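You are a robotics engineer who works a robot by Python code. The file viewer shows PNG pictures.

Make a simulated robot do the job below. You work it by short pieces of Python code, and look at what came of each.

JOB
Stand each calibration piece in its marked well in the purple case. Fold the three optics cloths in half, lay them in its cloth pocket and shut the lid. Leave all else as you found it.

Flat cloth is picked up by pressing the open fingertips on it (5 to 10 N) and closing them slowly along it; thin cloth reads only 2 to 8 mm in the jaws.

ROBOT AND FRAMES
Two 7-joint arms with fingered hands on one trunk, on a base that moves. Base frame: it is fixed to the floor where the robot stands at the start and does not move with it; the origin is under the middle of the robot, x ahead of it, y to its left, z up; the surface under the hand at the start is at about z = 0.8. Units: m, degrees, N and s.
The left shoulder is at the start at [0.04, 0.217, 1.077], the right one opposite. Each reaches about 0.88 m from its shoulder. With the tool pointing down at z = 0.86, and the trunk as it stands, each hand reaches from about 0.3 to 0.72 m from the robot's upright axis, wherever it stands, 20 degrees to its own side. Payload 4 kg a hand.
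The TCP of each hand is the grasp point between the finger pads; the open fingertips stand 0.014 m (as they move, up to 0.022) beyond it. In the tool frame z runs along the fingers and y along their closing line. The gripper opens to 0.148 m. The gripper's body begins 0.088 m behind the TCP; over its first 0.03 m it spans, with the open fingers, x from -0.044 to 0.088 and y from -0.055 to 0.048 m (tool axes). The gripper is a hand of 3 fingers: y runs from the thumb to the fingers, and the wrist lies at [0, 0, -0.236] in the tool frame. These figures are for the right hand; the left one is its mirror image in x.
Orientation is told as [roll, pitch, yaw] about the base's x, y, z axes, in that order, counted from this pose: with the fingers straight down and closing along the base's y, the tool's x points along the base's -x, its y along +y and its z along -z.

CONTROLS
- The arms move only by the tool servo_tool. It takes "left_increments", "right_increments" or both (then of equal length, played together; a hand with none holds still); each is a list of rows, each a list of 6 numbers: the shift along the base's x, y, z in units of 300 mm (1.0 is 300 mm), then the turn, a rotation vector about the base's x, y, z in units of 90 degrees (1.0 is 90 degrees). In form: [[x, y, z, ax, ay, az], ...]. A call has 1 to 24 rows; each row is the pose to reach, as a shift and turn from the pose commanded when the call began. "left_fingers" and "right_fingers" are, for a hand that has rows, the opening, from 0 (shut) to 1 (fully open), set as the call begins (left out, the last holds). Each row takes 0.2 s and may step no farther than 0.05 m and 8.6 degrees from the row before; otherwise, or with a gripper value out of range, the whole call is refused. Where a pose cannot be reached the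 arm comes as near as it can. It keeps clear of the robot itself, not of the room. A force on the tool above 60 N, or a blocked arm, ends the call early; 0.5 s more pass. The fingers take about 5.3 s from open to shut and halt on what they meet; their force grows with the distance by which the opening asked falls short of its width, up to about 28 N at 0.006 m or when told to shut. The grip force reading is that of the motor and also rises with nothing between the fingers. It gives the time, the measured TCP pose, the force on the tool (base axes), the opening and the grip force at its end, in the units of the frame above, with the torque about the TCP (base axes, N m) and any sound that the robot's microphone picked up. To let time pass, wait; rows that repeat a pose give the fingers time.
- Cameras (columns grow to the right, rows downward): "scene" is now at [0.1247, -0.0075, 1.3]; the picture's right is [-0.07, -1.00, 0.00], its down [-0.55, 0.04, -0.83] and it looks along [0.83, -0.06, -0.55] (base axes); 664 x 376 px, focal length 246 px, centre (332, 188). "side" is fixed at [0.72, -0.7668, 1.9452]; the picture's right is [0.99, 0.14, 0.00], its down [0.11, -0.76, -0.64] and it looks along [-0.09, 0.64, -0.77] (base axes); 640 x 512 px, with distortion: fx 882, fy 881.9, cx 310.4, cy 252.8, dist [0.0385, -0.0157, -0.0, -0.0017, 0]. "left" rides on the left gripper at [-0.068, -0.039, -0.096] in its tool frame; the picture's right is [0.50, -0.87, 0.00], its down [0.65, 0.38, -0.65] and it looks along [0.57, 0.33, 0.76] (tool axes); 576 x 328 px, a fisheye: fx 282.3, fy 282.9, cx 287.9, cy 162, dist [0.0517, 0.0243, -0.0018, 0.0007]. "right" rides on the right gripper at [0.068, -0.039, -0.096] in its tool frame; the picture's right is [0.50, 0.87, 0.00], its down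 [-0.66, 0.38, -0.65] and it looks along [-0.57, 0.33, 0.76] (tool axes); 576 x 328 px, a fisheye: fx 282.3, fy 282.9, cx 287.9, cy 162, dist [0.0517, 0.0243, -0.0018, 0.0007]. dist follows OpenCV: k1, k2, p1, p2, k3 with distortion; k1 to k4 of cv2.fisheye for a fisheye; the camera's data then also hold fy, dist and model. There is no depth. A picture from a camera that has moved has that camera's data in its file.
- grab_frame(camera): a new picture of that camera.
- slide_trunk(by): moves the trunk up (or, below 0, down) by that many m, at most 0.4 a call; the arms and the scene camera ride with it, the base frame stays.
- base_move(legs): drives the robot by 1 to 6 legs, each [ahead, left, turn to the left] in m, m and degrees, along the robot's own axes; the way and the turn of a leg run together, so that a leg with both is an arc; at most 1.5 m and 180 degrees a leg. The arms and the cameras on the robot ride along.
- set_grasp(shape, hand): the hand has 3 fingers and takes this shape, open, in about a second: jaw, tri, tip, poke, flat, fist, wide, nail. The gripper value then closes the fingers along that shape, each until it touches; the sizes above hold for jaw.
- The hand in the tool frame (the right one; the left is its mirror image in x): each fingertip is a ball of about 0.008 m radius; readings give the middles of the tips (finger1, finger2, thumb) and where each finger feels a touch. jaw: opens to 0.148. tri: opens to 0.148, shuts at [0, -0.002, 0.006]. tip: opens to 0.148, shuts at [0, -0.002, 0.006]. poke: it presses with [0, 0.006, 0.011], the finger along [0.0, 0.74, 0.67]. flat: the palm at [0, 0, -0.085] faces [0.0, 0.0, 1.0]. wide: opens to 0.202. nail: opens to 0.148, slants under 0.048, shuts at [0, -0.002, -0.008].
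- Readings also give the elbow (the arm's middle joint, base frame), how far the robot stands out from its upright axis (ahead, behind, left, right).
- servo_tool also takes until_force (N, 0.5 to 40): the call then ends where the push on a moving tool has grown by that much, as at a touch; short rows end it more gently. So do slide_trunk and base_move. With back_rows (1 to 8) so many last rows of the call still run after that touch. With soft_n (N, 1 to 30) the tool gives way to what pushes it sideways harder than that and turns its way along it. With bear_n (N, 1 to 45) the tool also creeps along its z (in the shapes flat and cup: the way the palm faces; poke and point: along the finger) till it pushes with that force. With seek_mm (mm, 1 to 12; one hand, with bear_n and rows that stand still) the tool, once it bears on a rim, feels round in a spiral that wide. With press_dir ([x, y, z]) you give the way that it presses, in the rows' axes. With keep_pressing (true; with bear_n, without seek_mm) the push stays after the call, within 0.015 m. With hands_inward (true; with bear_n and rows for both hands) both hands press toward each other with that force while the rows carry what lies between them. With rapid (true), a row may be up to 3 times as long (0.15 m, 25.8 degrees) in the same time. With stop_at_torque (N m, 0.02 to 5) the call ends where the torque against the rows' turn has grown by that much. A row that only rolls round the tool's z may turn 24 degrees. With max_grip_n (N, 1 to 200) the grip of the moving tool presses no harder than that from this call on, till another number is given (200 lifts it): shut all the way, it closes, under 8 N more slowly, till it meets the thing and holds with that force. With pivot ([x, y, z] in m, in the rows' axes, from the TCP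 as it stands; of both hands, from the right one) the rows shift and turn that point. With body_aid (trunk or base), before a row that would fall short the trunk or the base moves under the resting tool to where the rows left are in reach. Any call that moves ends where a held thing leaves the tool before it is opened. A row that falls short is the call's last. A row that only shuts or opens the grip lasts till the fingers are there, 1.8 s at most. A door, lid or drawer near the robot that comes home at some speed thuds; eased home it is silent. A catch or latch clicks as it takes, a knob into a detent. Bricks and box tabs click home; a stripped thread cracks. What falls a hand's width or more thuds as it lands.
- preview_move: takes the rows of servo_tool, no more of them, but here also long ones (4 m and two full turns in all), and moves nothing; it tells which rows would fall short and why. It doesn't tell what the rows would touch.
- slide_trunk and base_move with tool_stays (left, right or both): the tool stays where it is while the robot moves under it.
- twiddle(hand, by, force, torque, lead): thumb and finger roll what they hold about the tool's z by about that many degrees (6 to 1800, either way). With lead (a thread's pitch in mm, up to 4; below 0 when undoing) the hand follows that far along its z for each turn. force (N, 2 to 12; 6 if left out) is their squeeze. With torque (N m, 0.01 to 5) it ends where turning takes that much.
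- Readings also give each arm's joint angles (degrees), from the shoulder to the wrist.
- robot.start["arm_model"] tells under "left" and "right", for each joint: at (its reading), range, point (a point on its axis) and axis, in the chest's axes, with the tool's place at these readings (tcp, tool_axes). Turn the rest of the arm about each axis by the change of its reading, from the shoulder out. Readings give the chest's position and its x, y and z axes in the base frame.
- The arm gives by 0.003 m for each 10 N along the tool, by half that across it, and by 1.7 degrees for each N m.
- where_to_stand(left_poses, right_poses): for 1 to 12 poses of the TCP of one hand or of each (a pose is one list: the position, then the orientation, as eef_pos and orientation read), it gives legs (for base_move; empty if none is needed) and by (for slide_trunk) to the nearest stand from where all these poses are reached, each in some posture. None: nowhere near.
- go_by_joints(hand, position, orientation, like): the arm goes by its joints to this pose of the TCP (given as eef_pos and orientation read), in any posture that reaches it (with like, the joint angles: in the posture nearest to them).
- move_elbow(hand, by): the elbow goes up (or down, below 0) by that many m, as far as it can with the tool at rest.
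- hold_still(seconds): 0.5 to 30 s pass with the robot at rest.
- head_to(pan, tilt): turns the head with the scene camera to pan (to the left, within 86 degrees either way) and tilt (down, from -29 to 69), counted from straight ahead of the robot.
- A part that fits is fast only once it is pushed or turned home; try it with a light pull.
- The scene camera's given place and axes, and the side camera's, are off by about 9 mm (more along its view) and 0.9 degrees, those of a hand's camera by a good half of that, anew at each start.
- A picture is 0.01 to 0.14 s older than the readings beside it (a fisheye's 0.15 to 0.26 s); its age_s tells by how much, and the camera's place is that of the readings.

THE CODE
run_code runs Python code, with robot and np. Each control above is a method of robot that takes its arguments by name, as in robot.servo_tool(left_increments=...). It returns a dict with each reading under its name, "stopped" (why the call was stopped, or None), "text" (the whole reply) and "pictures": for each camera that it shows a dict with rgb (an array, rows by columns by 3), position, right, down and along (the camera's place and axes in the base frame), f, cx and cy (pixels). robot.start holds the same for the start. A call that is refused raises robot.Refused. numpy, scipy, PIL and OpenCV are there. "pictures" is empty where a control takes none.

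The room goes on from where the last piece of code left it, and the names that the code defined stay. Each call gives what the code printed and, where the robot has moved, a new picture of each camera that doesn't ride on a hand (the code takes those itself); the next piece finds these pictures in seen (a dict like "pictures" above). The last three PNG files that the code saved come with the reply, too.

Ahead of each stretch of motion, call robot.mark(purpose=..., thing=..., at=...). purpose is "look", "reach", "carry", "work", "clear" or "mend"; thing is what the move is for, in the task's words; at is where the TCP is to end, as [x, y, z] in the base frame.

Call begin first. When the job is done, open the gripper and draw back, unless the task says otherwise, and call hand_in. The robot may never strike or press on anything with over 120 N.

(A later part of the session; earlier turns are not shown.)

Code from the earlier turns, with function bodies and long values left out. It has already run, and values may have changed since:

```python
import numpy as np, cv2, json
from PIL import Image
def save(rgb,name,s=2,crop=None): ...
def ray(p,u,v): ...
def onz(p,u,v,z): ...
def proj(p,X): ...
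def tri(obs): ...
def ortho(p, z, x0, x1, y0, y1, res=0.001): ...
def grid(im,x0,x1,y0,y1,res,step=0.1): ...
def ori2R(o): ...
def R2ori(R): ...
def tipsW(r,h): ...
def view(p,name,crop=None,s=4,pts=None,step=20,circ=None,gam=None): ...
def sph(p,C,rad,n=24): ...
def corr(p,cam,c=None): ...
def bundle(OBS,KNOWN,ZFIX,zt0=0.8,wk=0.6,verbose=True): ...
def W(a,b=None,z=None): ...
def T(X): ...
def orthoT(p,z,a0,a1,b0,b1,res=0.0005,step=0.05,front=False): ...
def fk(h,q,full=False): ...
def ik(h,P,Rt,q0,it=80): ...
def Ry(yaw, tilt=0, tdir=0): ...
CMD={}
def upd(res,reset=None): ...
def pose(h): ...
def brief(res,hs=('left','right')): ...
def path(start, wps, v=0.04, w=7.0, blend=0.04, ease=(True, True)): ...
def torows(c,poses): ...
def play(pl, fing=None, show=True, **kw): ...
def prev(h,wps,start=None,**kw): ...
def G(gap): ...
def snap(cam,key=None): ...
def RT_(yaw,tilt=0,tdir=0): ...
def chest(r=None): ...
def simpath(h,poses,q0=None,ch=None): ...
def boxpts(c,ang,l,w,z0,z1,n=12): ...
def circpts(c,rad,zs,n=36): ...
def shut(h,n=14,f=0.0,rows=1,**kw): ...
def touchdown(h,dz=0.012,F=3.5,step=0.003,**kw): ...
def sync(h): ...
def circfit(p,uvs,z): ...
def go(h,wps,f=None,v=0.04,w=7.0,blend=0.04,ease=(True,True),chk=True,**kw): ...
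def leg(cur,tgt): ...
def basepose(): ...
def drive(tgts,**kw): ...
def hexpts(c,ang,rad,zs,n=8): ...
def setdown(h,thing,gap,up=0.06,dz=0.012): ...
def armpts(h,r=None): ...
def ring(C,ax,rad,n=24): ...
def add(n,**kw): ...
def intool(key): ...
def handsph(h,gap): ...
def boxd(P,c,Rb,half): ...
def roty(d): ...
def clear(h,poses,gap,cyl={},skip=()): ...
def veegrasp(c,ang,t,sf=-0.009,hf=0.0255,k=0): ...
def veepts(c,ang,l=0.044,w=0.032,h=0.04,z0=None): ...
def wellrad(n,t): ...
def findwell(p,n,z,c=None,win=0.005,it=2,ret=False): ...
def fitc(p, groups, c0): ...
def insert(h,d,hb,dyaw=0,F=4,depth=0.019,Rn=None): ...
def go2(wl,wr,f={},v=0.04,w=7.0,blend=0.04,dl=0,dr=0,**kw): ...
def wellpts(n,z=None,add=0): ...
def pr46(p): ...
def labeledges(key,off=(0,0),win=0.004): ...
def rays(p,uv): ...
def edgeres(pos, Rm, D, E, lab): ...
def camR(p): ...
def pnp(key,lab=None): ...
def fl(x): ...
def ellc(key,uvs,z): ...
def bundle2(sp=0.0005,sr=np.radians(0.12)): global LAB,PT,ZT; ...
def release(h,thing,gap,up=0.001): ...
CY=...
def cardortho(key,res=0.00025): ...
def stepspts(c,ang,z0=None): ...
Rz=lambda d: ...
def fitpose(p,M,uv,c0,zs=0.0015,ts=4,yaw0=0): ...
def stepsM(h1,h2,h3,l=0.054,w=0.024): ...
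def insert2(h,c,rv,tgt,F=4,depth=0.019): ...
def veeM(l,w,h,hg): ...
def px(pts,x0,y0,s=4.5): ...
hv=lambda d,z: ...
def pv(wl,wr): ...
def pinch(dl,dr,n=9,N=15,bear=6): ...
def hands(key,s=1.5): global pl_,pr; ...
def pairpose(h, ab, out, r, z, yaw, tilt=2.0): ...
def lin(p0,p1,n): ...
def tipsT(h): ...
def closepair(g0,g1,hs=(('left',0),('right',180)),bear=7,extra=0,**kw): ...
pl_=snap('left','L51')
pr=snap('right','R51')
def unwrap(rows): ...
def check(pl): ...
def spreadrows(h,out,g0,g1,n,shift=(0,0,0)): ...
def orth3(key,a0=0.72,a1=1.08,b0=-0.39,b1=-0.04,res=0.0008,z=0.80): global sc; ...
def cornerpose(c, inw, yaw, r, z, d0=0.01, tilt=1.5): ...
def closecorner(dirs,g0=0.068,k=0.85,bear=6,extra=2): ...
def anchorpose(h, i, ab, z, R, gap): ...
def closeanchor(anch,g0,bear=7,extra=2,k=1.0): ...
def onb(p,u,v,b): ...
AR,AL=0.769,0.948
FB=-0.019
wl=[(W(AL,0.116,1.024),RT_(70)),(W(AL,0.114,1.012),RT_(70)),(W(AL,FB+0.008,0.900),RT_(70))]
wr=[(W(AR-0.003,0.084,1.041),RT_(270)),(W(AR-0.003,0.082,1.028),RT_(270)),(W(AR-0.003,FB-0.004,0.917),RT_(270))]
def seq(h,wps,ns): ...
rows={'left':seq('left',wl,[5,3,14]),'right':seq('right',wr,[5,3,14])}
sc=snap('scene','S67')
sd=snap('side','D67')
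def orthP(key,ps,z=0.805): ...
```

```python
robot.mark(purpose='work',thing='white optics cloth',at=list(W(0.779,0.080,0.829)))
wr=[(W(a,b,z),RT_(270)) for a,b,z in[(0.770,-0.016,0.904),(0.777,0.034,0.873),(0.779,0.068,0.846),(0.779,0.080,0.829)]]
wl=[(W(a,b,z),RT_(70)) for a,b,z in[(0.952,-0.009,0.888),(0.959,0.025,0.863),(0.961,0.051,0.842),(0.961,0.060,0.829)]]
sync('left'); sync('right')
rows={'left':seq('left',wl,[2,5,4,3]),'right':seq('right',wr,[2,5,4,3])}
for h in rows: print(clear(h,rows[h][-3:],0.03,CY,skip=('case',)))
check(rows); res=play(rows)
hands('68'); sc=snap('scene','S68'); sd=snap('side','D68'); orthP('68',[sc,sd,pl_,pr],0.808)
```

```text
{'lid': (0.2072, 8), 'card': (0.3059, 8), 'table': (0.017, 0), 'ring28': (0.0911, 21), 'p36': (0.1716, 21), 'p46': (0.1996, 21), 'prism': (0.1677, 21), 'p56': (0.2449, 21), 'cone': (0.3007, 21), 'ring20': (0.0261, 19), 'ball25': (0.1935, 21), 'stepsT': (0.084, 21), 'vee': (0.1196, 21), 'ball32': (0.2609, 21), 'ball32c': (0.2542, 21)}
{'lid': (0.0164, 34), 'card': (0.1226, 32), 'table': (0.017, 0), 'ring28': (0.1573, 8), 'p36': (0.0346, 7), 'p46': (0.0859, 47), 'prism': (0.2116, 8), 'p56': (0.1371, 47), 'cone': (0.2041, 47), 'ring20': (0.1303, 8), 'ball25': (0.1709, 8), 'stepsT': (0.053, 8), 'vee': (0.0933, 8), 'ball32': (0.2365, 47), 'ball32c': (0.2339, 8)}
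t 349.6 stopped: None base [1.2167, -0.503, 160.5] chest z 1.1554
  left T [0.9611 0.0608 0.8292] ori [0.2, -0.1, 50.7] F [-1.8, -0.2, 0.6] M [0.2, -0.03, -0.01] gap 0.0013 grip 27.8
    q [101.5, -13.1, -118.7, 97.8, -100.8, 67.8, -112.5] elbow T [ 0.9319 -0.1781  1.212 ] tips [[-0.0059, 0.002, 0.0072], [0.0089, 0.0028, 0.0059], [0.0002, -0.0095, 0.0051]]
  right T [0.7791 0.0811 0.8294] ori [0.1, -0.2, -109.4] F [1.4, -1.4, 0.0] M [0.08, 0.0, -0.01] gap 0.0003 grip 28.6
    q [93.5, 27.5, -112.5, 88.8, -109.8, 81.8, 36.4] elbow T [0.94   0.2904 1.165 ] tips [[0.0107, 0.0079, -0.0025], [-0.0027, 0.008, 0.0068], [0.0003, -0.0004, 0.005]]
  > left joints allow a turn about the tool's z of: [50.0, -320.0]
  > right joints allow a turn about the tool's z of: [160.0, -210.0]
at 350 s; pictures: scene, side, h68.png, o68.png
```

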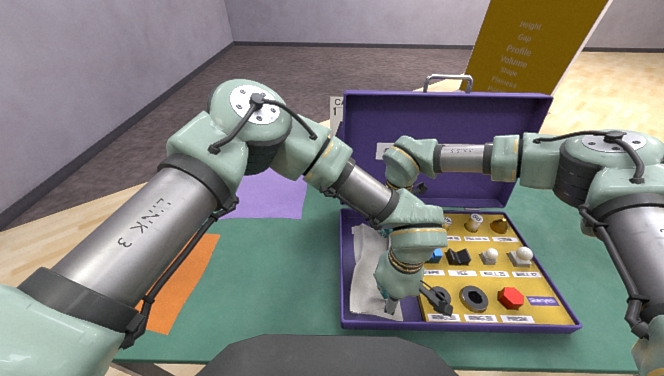

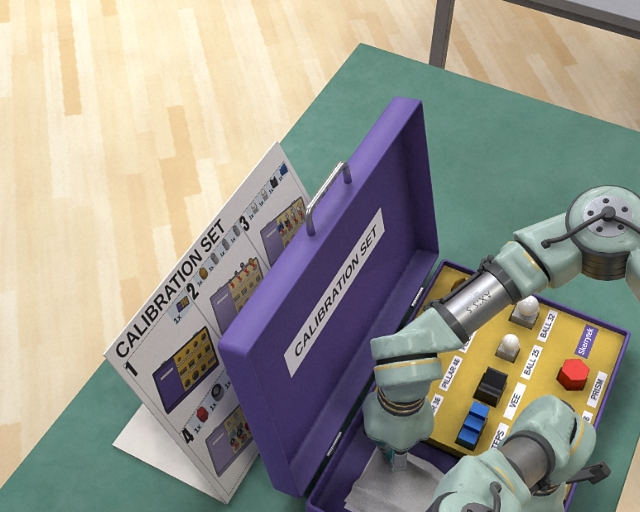

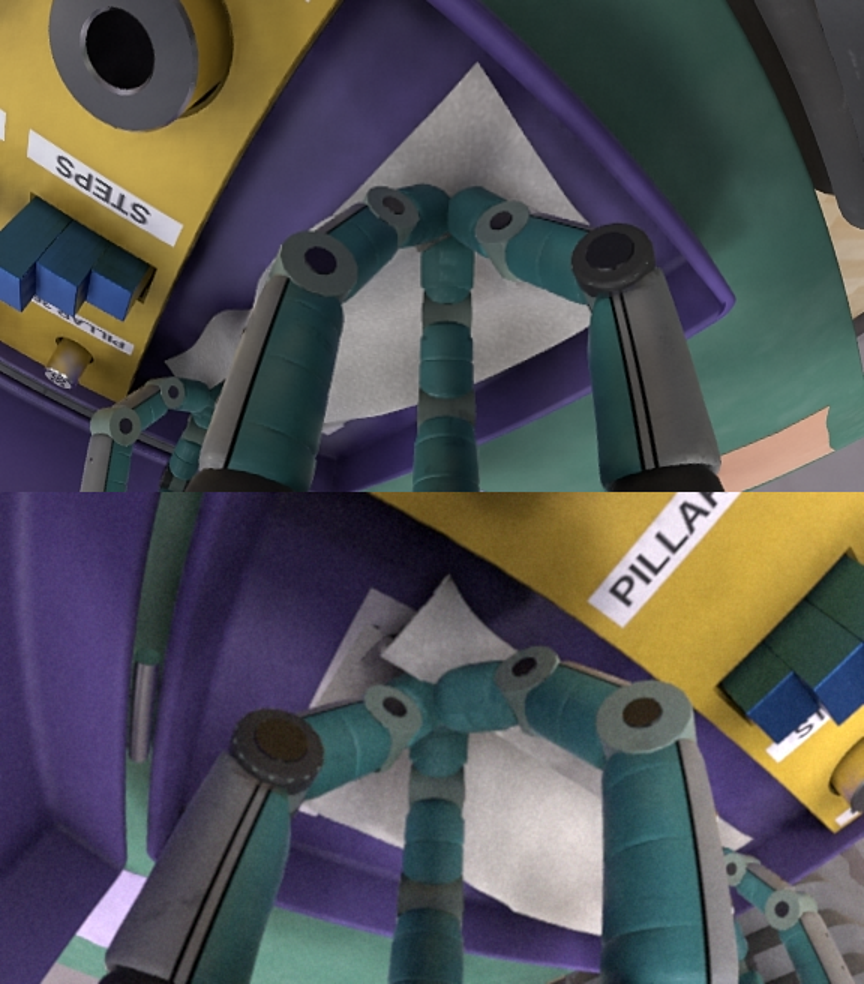

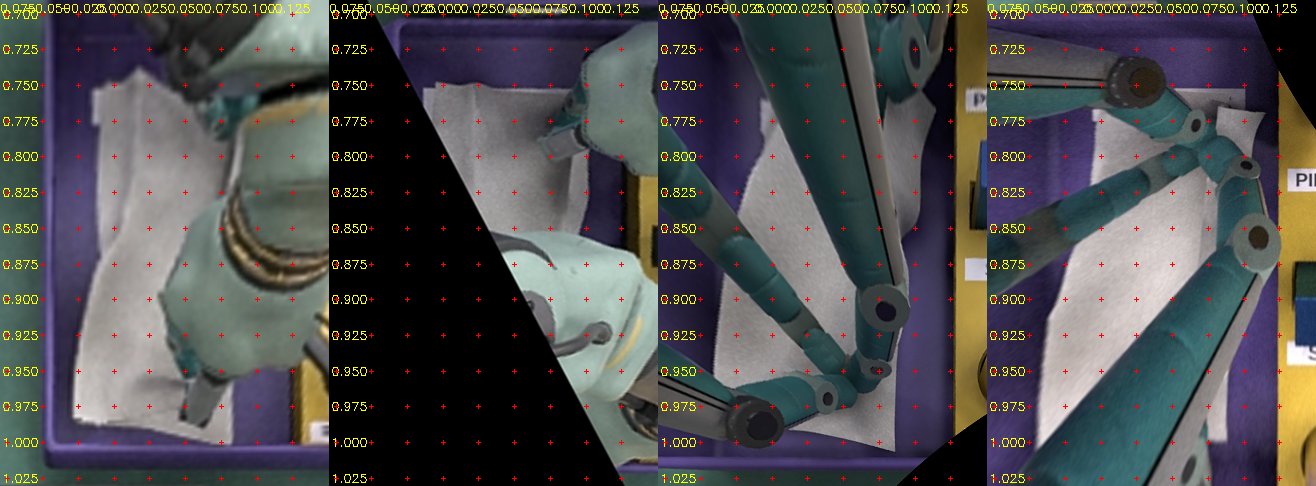

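```python
sync('left'); sync('right'); Pl,Rl=CMD['left']; Pr_,Rr=CMD['right']
res=play({'right':lin(CMD['right'],(Pr_+W(0,-0.016,-0.001),Rr),3),'left':lin(CMD['left'],(Pl+W(0,0,-0.001),Rl),3)},show=False)
Pl,Rl=CMD['left']; Pr_,Rr=CMD['right']
robot.mark(purpose='clear',thing='white optics cloth',at=list(Pr_+[0,0,0.07]))
res=play({'left':[CMD['left']]*6+lin(CMD['left'],(Pl+[0,0,0.07],Rl),6),'right':[CMD['right']]*6+lin(CMD['right'],(Pr_+[0,0,0.07],Rr),6)},{'left':G(0.045),'right':G(0.045)})
hands('69'); sc=snap('scene','S69'); sd=snap('side','D69'); orthP('69',[sc,sd,pl_,pr],0.808)
```

```text
t 354.0 stopped: None base [1.2167, -0.503, 160.5] chest z 1.1554
  left T [0.9612 0.0601 0.8979] ori [0.1, -0.1, 50.7] F [-0.1, -0.4, 0.1] M [0.08, -0.05, 0.0] gap 0.0448 grip 0.0
    q [108.9, -10.8, -112.7, 99.9, -94.9, 72.8, -116.8] elbow T [ 0.9385 -0.1907  1.26  ] tips [[-0.0262, 0.0149, 0.0062], [0.0257, 0.0151, 0.0056], [0.0005, -0.0314, 0.0067]]
  right T [0.7784 0.0649 0.8989] ori [0.0, -0.2, -109.3] F [-0.3, -0.6, -0.4] M [0.1, -0.04, 0.01] gap 0.0451 grip 0.2
    q [100.5, 26.5, -110.6, 90.1, -106.3, 88.2, 34.6] elbow T [0.9414 0.2835 1.208 ] tips [[0.0261, 0.0149, 0.0063], [-0.0273, 0.0162, 0.0058], [0.0001, -0.03, 0.0062]]
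  > left joints allow a turn about the tool's z of: [50.0, -320.0]
  > right joints allow a turn about the tool's z of: [170.0, -200.0]
at 354 s; pictures: scene, side, h69.png, o69.png
```

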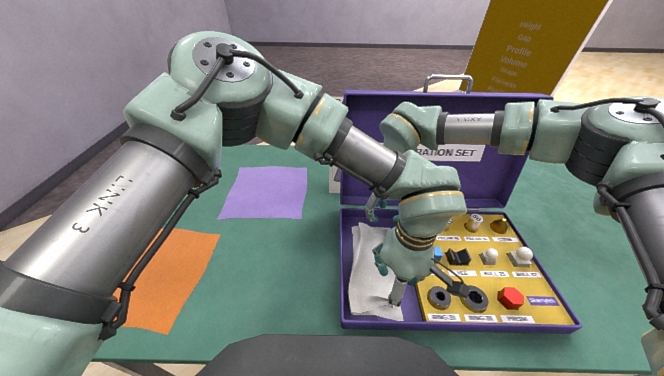

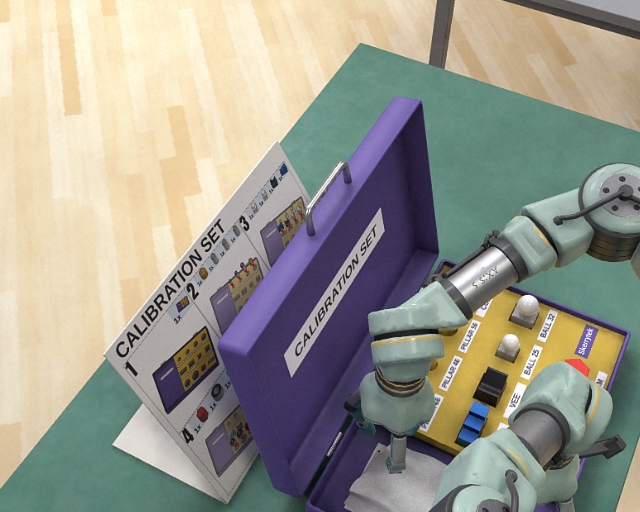

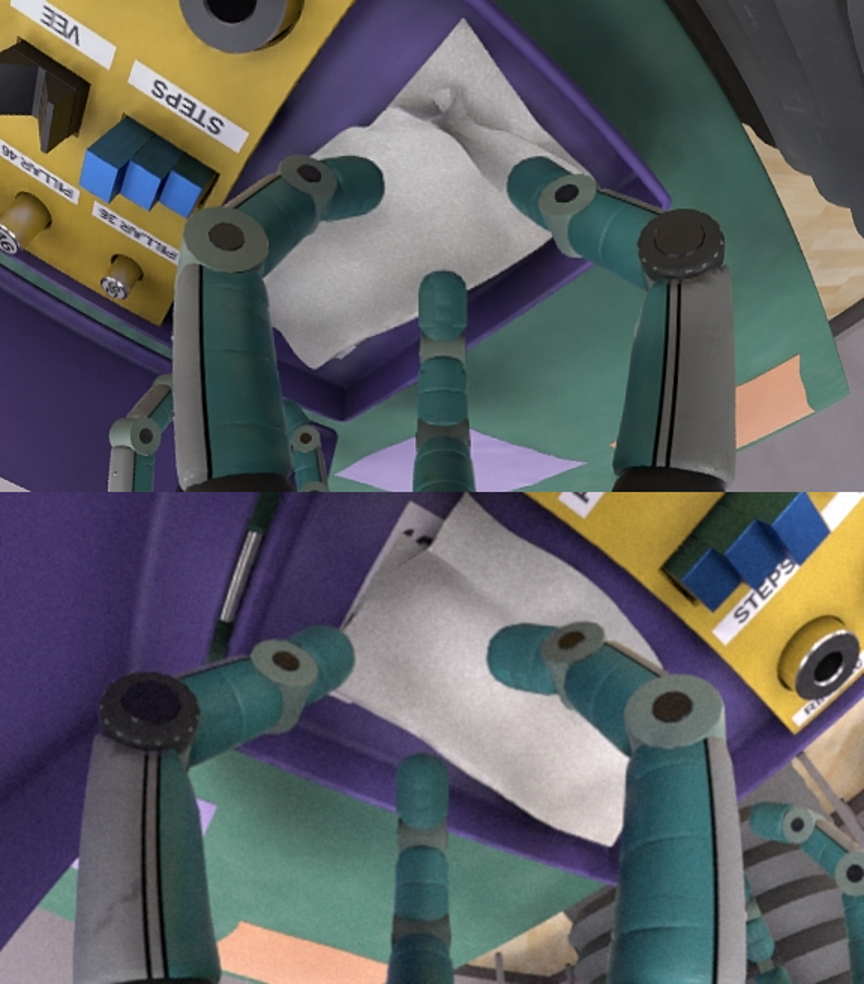

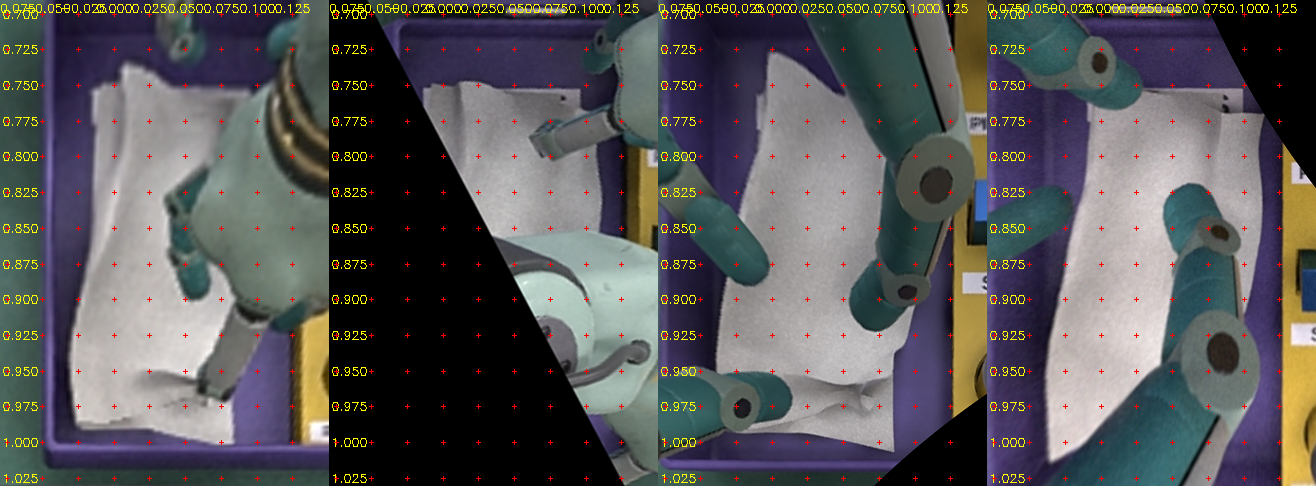

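```python
view(pl_,'l69.png',(230,0,410,140),6,gam=0.8)
view(sc,'s69.png',(335,205,435,335),8)
```

```text
at 354 s; pictures: l69.png, s69.png
```

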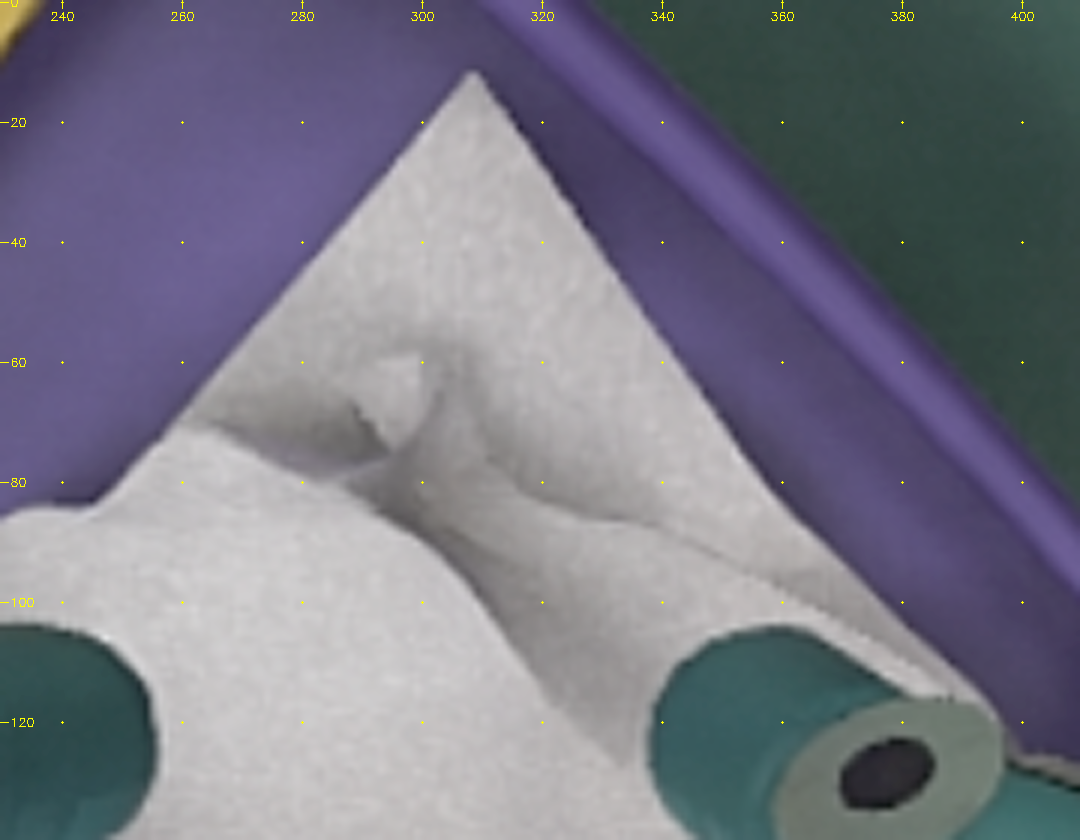

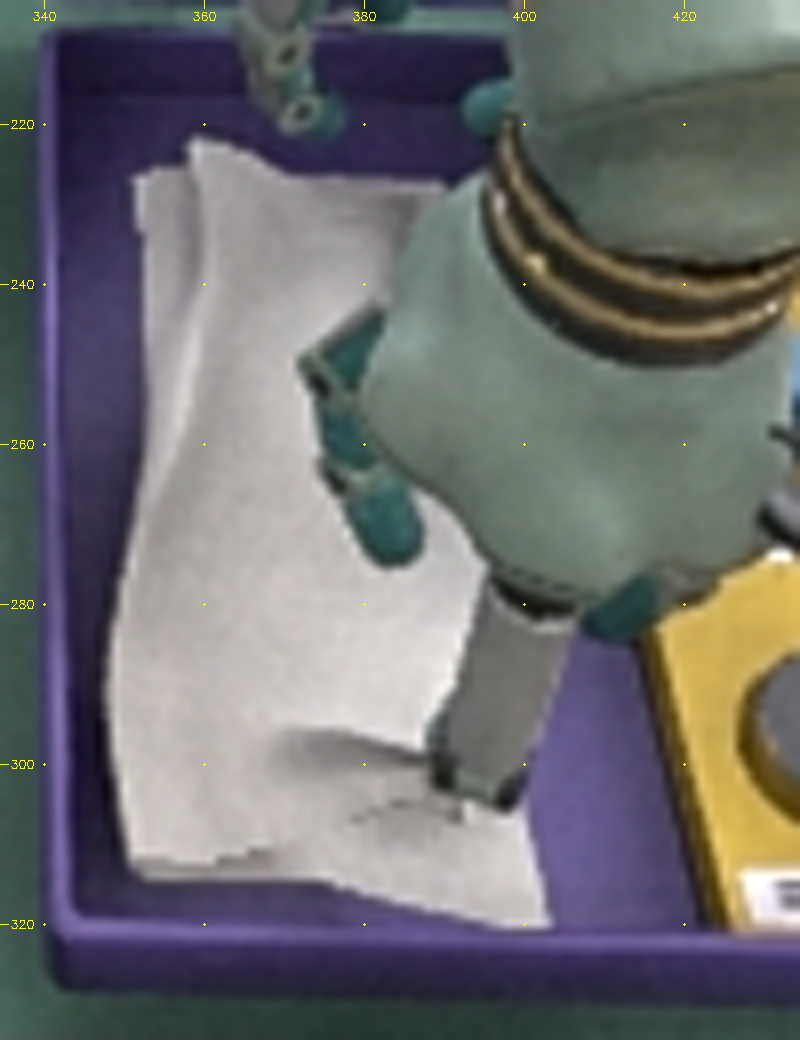

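```python
def edgeposes(cf,cn,g=0.068,din=0.059,d=0.020,z=0.812):
    # cf, cn: far and near corner of the held edge (the cloth lies to the right of far->near, seen from above)
    cf=np.array(cf,float); cn=np.array(cn,float); e=(cn-cf)/np.linalg.norm(cn-cf); ang=np.degrees(np.arctan2(e[1],e[0])); n=np.array([e[1],-e[0]])
    Rr=RT_(270+ang,3.5,211+ang); Rl=RT_(90+ang,3.5,329+ang)
    return anchorpose('left',1,cn-e*d+n*din,z,Rl,g),anchorpose('right',1,cf+e*d+n*din,z,Rr,g),ang
pL,pR,ang=edgeposes((0.781,-0.378),(1.032,-0.398)); print(T(pL[0]),T(pR[0]),ang)
B=basepose(); dB=W(0,B[1]+0.30,0)
sync('left'); sync('right'); Pl,Rl=CMD['left']; Pr_,Rr=CMD['right']
robot.mark(purpose='reach',thing='orange optics cloth',at=list(pR[0]))
upz=np.array([0,0,0.045])
wl=[(W(0.99,-0.06,0.895),RT_(78)),(pL[0]+dB+upz,pL[1])]; wr=[(W(0.78,-0.06,0.895),RT_(268)),(pR[0]+dB+upz,pR[1])]
print(pv(wl+[(pL[0]+dB,pL[1])],wr+[(pR[0]+dB,pR[1])]))
print(clear('right',path(CMD['right'],wr),0.068,CY))
res=go2(wl,wr,{'left':G(0.068),'right':G(0.068)},v=0.035,blend=0.04)
sc=snap('scene','S70'); orthP('70',[sc],0.808)
res=drive([(1.317,-0.30,180)])
hands('71'); orth3('71',0.72,1.08,-0.68,-0.33)
```

```text
[ 1.0309 -0.4204  0.8179] [ 0.7785 -0.4003  0.8179] -4.555775328753616
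every row is in reach
{'lid': (0.0214, 34), 'card': (0.1375, 30), 'case': (0.0393, 0), 'table': (0.0487, 0), 'ring28': (0.1876, 4), 'p36': (0.0794, 0), 'p46': (0.1344, 4), 'prism': (0.2432, 5), 'p56': (0.1987, 4), 'cone': (0.262, 47), 'ring20': (0.1534, 4), 'ball25': (0.2062, 5), 'stepsT': (0.0899, 4), 'vee': (0.1334, 4), 'ball32': (0.2727, 8), 'ball32c': (0.2727, 4)}
rows 10 least hand distance 0.186
t 357.1 stopped: None base [1.2167, -0.503, 160.5] chest z 1.1547
  left T [ 1.0308 -0.1889  0.8632] ori [-3.1, 1.9, 65.7] F [-0.7, -0.2, 0.0] M [0.05, -0.13, 0.02] gap 0.0682 grip 0.1
    q [110.4, 20.6, -128.2, 141.6, -116.5, 66.8, -87.0] elbow T [ 0.9422 -0.393   1.26  ] tips [[-0.0365, 0.0214, 0.0066], [0.0366, 0.0207, 0.006], [0.0, -0.0417, 0.0066]]
  right T [ 0.7784 -0.1684  0.8623] ori [-3.0, -1.4, -114.2] F [0.0, -0.6, 0.2] M [0.11, 0.01, 0.0] gap 0.0678 grip 0.1
    q [92.9, -5.8, -106.9, 65.9, -108.5, 87.2, 50.0] elbow T [0.9167 0.0806 1.165 ] tips [[0.0356, 0.0204, 0.0062], [-0.036, 0.0208, 0.0063], [0.0008, -0.042, 0.0061]]
  > left joints allow a turn about the tool's z of: [100.0, -310.0]
  > right joints allow a turn about the tool's z of: [130.0, -220.0]
[[-0.002  0.232  0.   ]]
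t 359.4 stopped: None base [1.144, -0.7232, 160.2] chest z 1.1547
  left T [ 1.0326 -0.4221  0.8629] ori [-3.1, 1.8, 65.6] F [0.1, -0.9, -0.2] M [0.17, 0.03, 0.02] gap 0.0682 grip 0.1
    q [110.4, 20.7, -128.2, 141.7, -116.5, 66.8, -87.0] elbow T [ 0.944  -0.6258  1.26  ] tips [[-0.0365, 0.0214, 0.0066], [0.0366, 0.0207, 0.006], [0.0, -0.0417, 0.0066]]
  right T [ 0.781 -0.402  0.862] ori [-3.0, -1.3, -114.3] F [0.2, -0.7, 0.1] M [0.11, 0.05, 0.0] gap 0.0678 grip 0.1
    q [92.9, -5.9, -106.9, 65.9, -108.5, 87.2, 50.1] elbow T [ 0.9194 -0.1518  1.165 ] tips [[0.0356, 0.0204, 0.0062], [-0.036, 0.0208, 0.0063], [0.0008, -0.042, 0.0061]]
base T [  1.3198  -0.2998 179.7   ]
at 359 s; pictures: scene, side, o70.png, h71.png, o71.png
```

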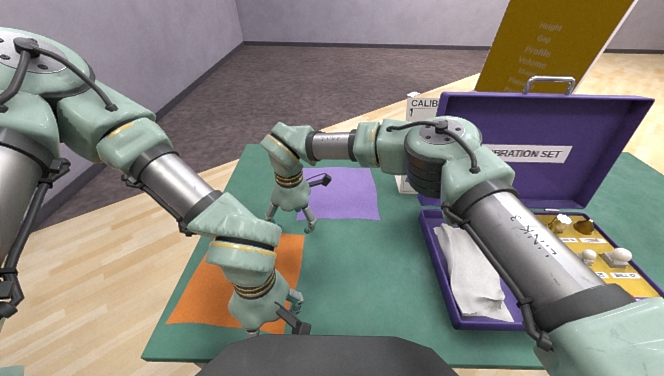

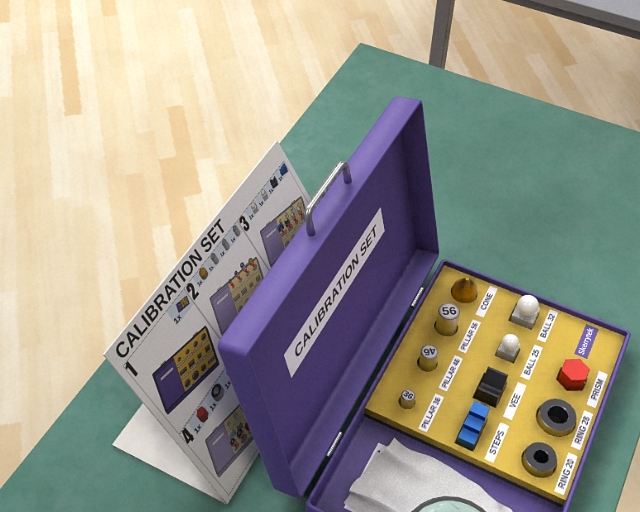

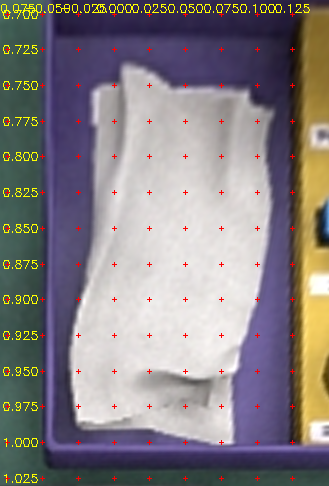

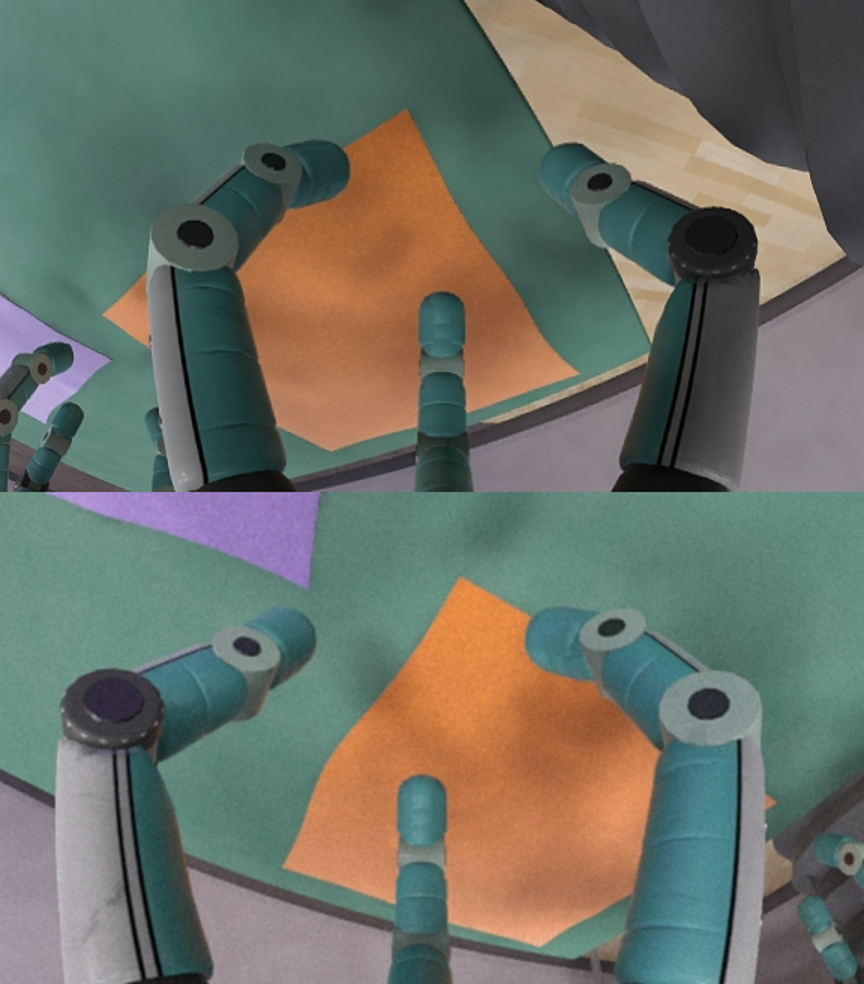

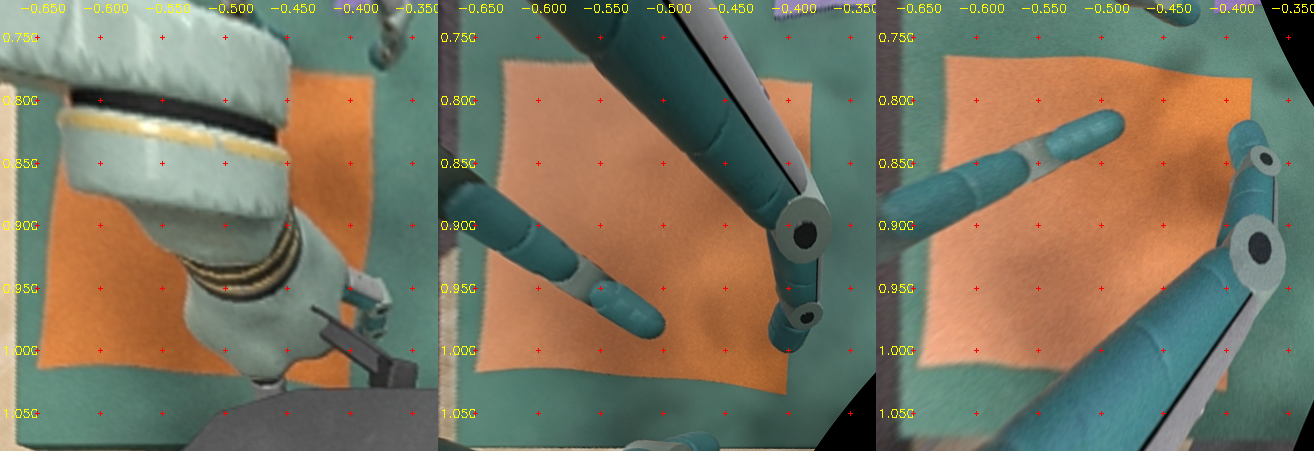

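```python
pL,pR,ang=edgeposes((0.783,-0.380),(1.033,-0.401),d=0.022)
robot.mark(purpose='reach',thing='orange optics cloth',at=list(pR[0]))
res=go2([pL],[pR],{},v=0.014)
robot.mark(purpose='work',thing='orange optics cloth',at=list(pR[0]+W(0.016,-0.03,-0.002)))
res=play({'left':[CMD['left']]*4,'right':[CMD['right']]*4},bear_n=6.5); print(tipsT('left')); print(tipsT('right'))
sync('left'); sync('right')
res=closeanchor({'left':1,'right':1},0.068,bear=6,extra=3); print(tipsT('left')); print(tipsT('right'))
hands('72')
```

```text
rows 5 least hand distance 0.248
t 361.0 stopped: None base [1.144, -0.7231, 160.2] chest z 1.1538
  left T [ 1.0299 -0.4223  0.818 ] ori [-3.1, 1.9, 65.6] F [0.3, -0.6, -0.1] M [0.12, 0.05, 0.04] gap 0.0682 grip 0.1
    q [103.1, 20.2, -131.0, 138.8, -125.1, 67.9, -85.3] elbow T [ 0.9326 -0.6235  1.215 ] tips [[-0.0365, 0.0214, 0.0066], [0.0366, 0.0207, 0.006], [0.0, -0.0417, 0.0066]]
  right T [ 0.7823 -0.4016  0.8182] ori [-2.9, -1.7, -114.4] F [0.1, -0.6, 0.5] M [0.1, 0.04, 0.0] gap 0.0678 grip 0.1
    q [88.3, -6.4, -108.2, 64.2, -110.3, 83.6, 51.4] elbow T [ 0.9204 -0.1546  1.135 ] tips [[0.0356, 0.0204, 0.0062], [-0.036, 0.0208, 0.0063], [0.0008, -0.042, 0.0061]]
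  > left joints allow a turn about the tool's z of: [100.0, -310.0]
  > right joints allow a turn about the tool's z of: [140.0, -220.0]
t 362.4 stopped: None base [1.144, -0.7231, 160.2] chest z 1.154
  left T [ 1.0293 -0.4212  0.8162] ori [-2.7, 1.4, 65.5] F [-0.2, 0.5, 8.3] M [0.34, 0.06, 0.02] gap 0.0675 grip 0.1
    q [102.7, 20.4, -131.1, 138.7, -126.2, 67.6, -85.1] elbow T [ 0.932  -0.6247  1.213 ] tips [[-0.0362, 0.0207, 0.0062], [0.0366, 0.0207, 0.006], [0.0, -0.0417, 0.0066]]
  right T [ 0.7826 -0.401   0.8166] ori [-2.8, -1.5, -114.4] F [0.6, -0.1, 6.4] M [0.2, -0.14, 0.01] gap 0.0682 grip 0.2
    q [88.1, -6.7, -108.4, 63.4, -110.1, 83.8, 50.9] elbow T [ 0.9211 -0.1565  1.133 ] tips [[0.0362, 0.0197, 0.0062], [-0.036, 0.0208, 0.0063], [0.0008, -0.042, 0.0061]]
  > left_mean force: [0.08, 0.14, 4.74]
  > left_touch: [[-0.0327, 0.0251, 0.0154], -, -]
  > right_mean force: [0.29, -0.2, 5.05]
  > right_touch: [[0.0326, 0.025, 0.015], -, -]
  > left joints allow a turn about the tool's z of: [100.0, -310.0]
  > right joints allow a turn about the tool's z of: [140.0, -220.0]
[[ 1.0122 -0.3835  0.8081]
 [ 1.0058 -0.456   0.8101]
 [ 1.0711 -0.4249  0.8116]]
[[ 0.805  -0.3667  0.8085]
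 [ 0.7999 -0.4387  0.8102]
 [ 0.7406 -0.3967  0.8125]]
t 366.0 stopped: None base [1.144, -0.7231, 160.2] chest z 1.154
  left T [ 1.0107 -0.4501  0.8158] ori [-3.1, 1.9, 65.6] F [-0.7, 1.7, 6.2] M [0.12, 0.03, 0.04] gap 0.001 grip 28.0
    q [105.0, 25.3, -134.3, 136.7, -123.3, 65.3, -92.5] elbow T [ 0.9449 -0.6552  1.222 ] tips [[-0.0123, 0.0063, -0.0018], [0.0019, 0.0097, 0.0059], [0.0005, 0.0, 0.0061]]
  right T [ 0.7956 -0.4322  0.8166] ori [-3.0, -1.9, -114.4] F [-0.8, -0.1, 6.7] M [0.12, 0.02, -0.04] gap 0.0013 grip 28.6
    q [87.7, -10.6, -108.1, 61.5, -110.5, 83.9, 53.1] elbow T [ 0.9266 -0.1811  1.131 ] tips [[0.014, 0.0066, -0.0019], [0.0, 0.0077, 0.0066], [0.0001, -0.0009, 0.0053]]
  > left_mean force: [1.88, -0.42, 4.76]
  > right_mean force: [-1.27, -0.21, 5.32]
  > left joints allow a turn about the tool's z of: [90.0, -310.0]
  > right joints allow a turn about the tool's z of: [140.0, -220.0]
[[ 1.0054 -0.4373  0.8168]
 [ 1.0012 -0.4514  0.8095]
 [ 1.011  -0.4509  0.8097]]
[[ 0.8035 -0.4188  0.8177]
 [ 0.8029 -0.4331  0.8096]
 [ 0.7944 -0.4322  0.8114]]
at 366 s; pictures: scene, side, h72.png
```

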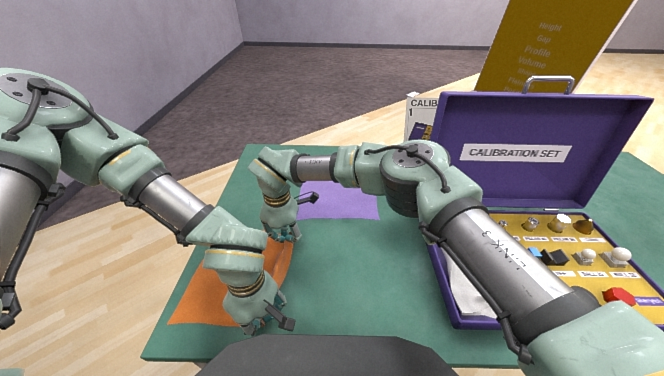

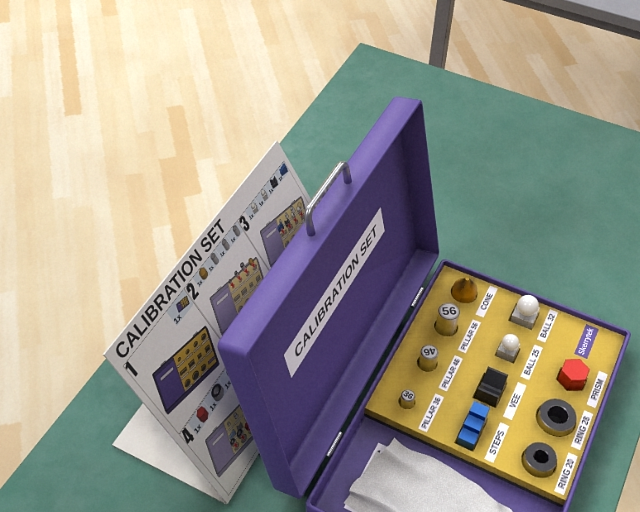

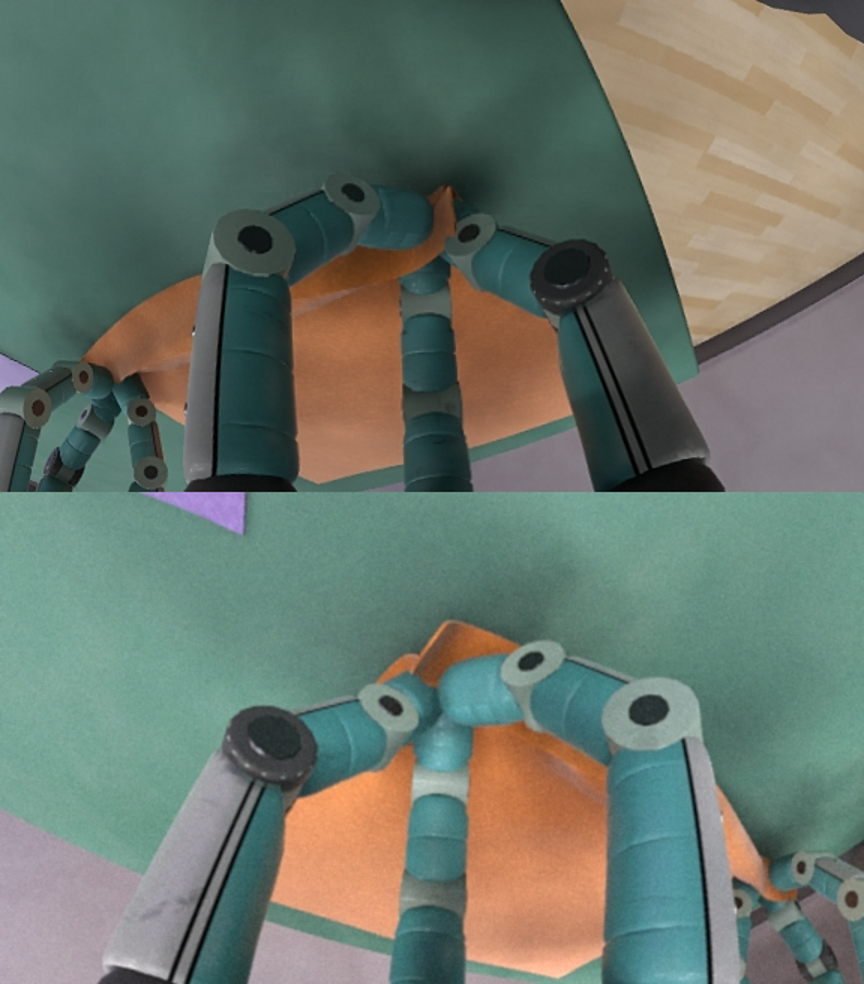

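```python
robot.mark(purpose='carry',thing='orange optics cloth',at=list(W(0.76,0.09,1.085)))
res=go2([(W(0.985,-0.42,0.90),RT_(88)),(W(0.971,-0.30,1.085),RT_(90)),(W(0.971,-0.145,1.085),RT_(90))],[(W(0.773,-0.41,0.90),RT_(268)),(W(0.760,-0.30,1.085),RT_(270)),(W(0.760,-0.145,1.085),RT_(270))],{},v=0.022,blend=0.05)
hands('73'); sc=snap('scene','S73'); view(sc,'s73.png',(300,100,520,340),4)
```

```text
rows 23 least hand distance 0.211
t 372.4 stopped: None base [1.144, -0.7231, 160.2] chest z 1.1552
  left T [ 0.971  -0.1455  1.0836] ori [0.1, -0.1, 70.6] F [0.0, -0.6, 0.7] M [0.12, 0.0, 0.01] gap 0.0 grip 28.3
    q [127.4, -10.5, -99.7, 88.5, -79.3, 91.6, -115.7] elbow T [ 0.9944 -0.4234  1.367 ] tips [[-0.0132, 0.0048, -0.0011], [0.0006, 0.0085, 0.0064], [0.0005, 0.0, 0.0061]]
  right T [ 0.7613 -0.1454  1.0813] ori [0.1, 0.1, -109.5] F [-0.6, -0.4, -0.1] M [0.06, -0.1, -0.01] gap 0.0003 grip 28.0
    q [118.6, 24.6, -110.0, 77.6, -98.2, 108.2, 13.3] elbow T [0.9731 0.0412 1.312 ] tips [[0.0144, 0.0065, -0.0007], [0.0001, 0.0091, 0.0071], [0.0004, 0.0, 0.0056]]
  > left joints allow a turn about the tool's z of: [50.0, -190.0]
  > right joints allow a turn about the tool's z of: [160.0, -180.0]
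at 374 s; pictures: scene, side, h73.png, s73.png
```

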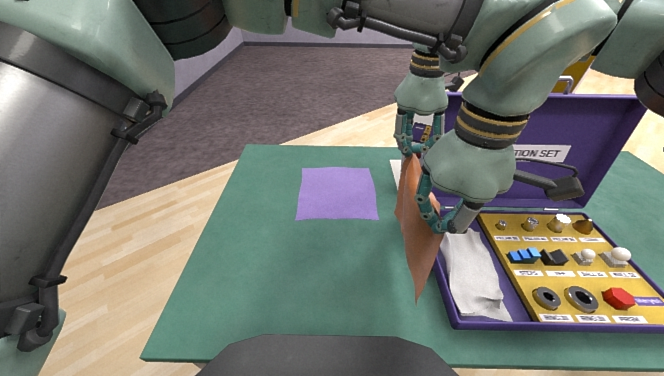

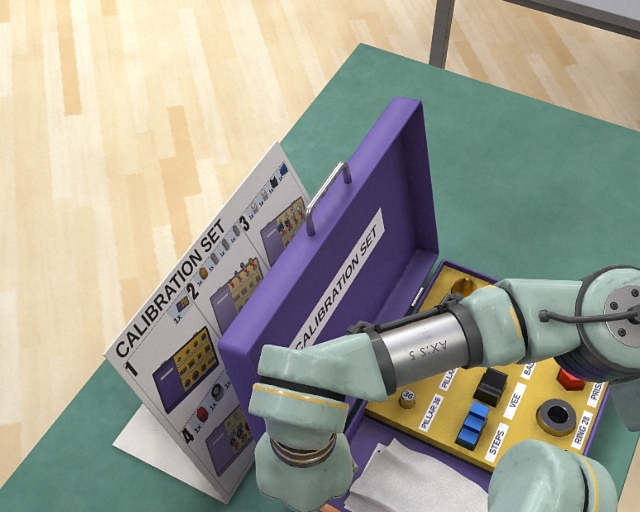

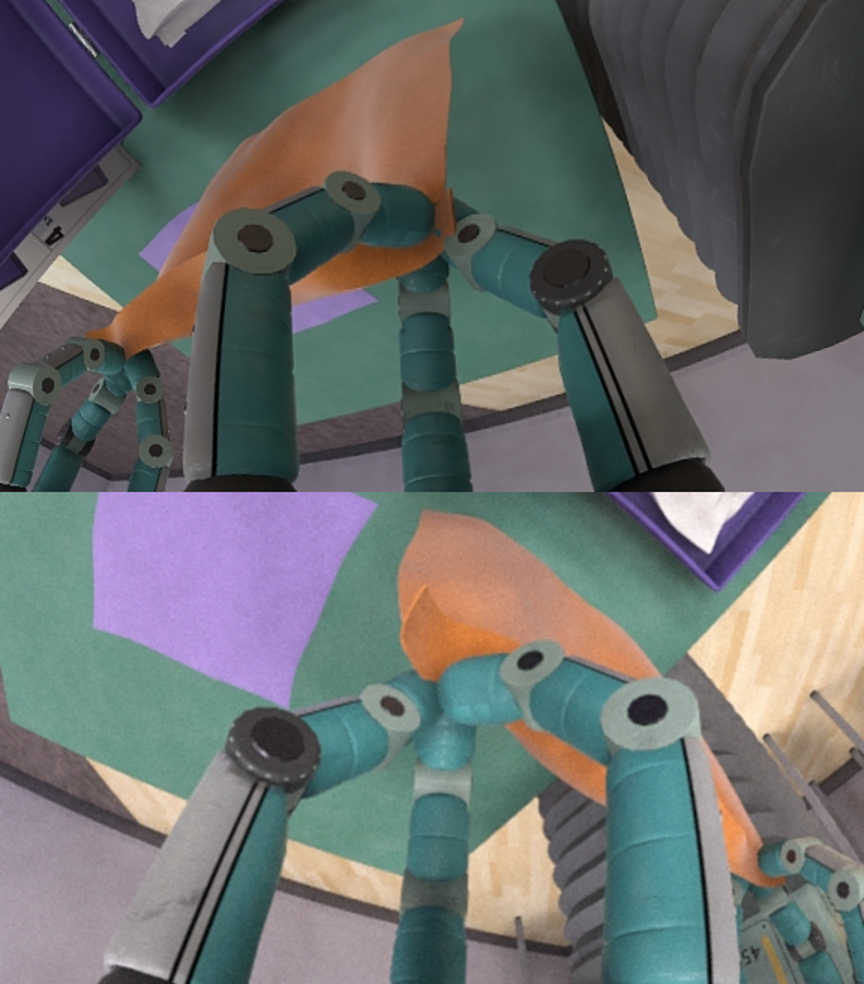

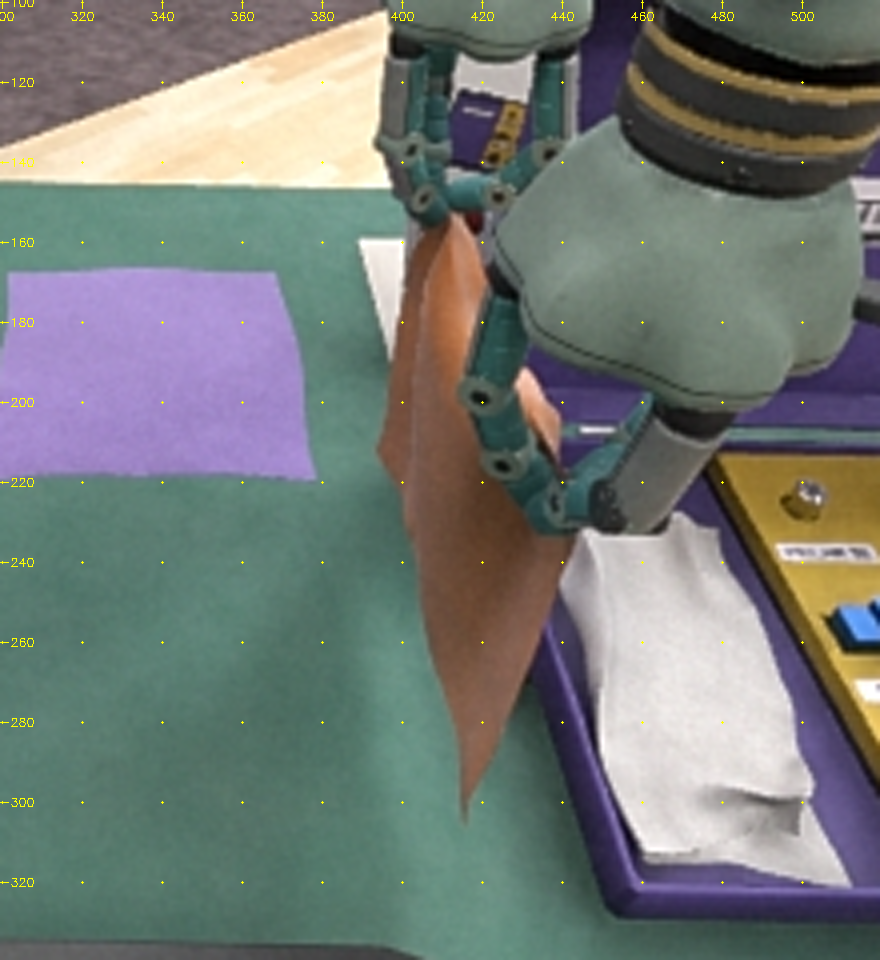

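```python
print('near',T(tri([(sc,415.7,305.5),(pl_,308,12.7)])[0]),'far',T(tri([(sc,394,212),(pr,282,12.7)])[0]))
res=drive([(1.317,-0.066,180)])
hands('74'); sc=snap('scene','S74'); sd=snap('side','D74'); view(sc,'s74.png',(300,100,520,340),4); view(sd,'d74.png',(320,300,520,512),4)
```

```text
near [ 0.9984 -0.134   0.8673] far [ 0.7528 -0.1342  0.8687]
[[ 0.003 -0.234  0.3  ]]
t 376.5 stopped: None base [1.2154, -0.5033, 160.5] chest z 1.1552
  left T [0.9675 0.0836 1.0838] ori [0.1, -0.1, 70.9] F [-0.3, -1.1, -0.3] M [0.21, -0.04, 0.03] gap 0.0 grip 28.0
    q [127.4, -10.4, -99.7, 88.6, -79.3, 91.6, -115.6] elbow T [ 0.9923 -0.1928  1.367 ] tips [[-0.0132, 0.0048, -0.0011], [0.0006, 0.0085, 0.0064], [0.0005, 0.0, 0.0061]]
  right T [0.7576 0.0825 1.0818] ori [0.1, 0.1, -109.2] F [0.4, -1.1, 0.3] M [0.17, 0.1, 0.0] gap 0.0003 grip 28.1
    q [118.6, 24.5, -109.9, 77.4, -98.2, 108.2, 13.3] elbow T [0.9682 0.2707 1.312 ] tips [[0.0144, 0.0065, -0.0007], [0.0001, 0.0091, 0.0071], [0.0004, 0.0, 0.0056]]
base T [  1.3137  -0.0687 180.    ]
at 379 s; pictures: scene, side, h74.png, s74.png, d74.png
```

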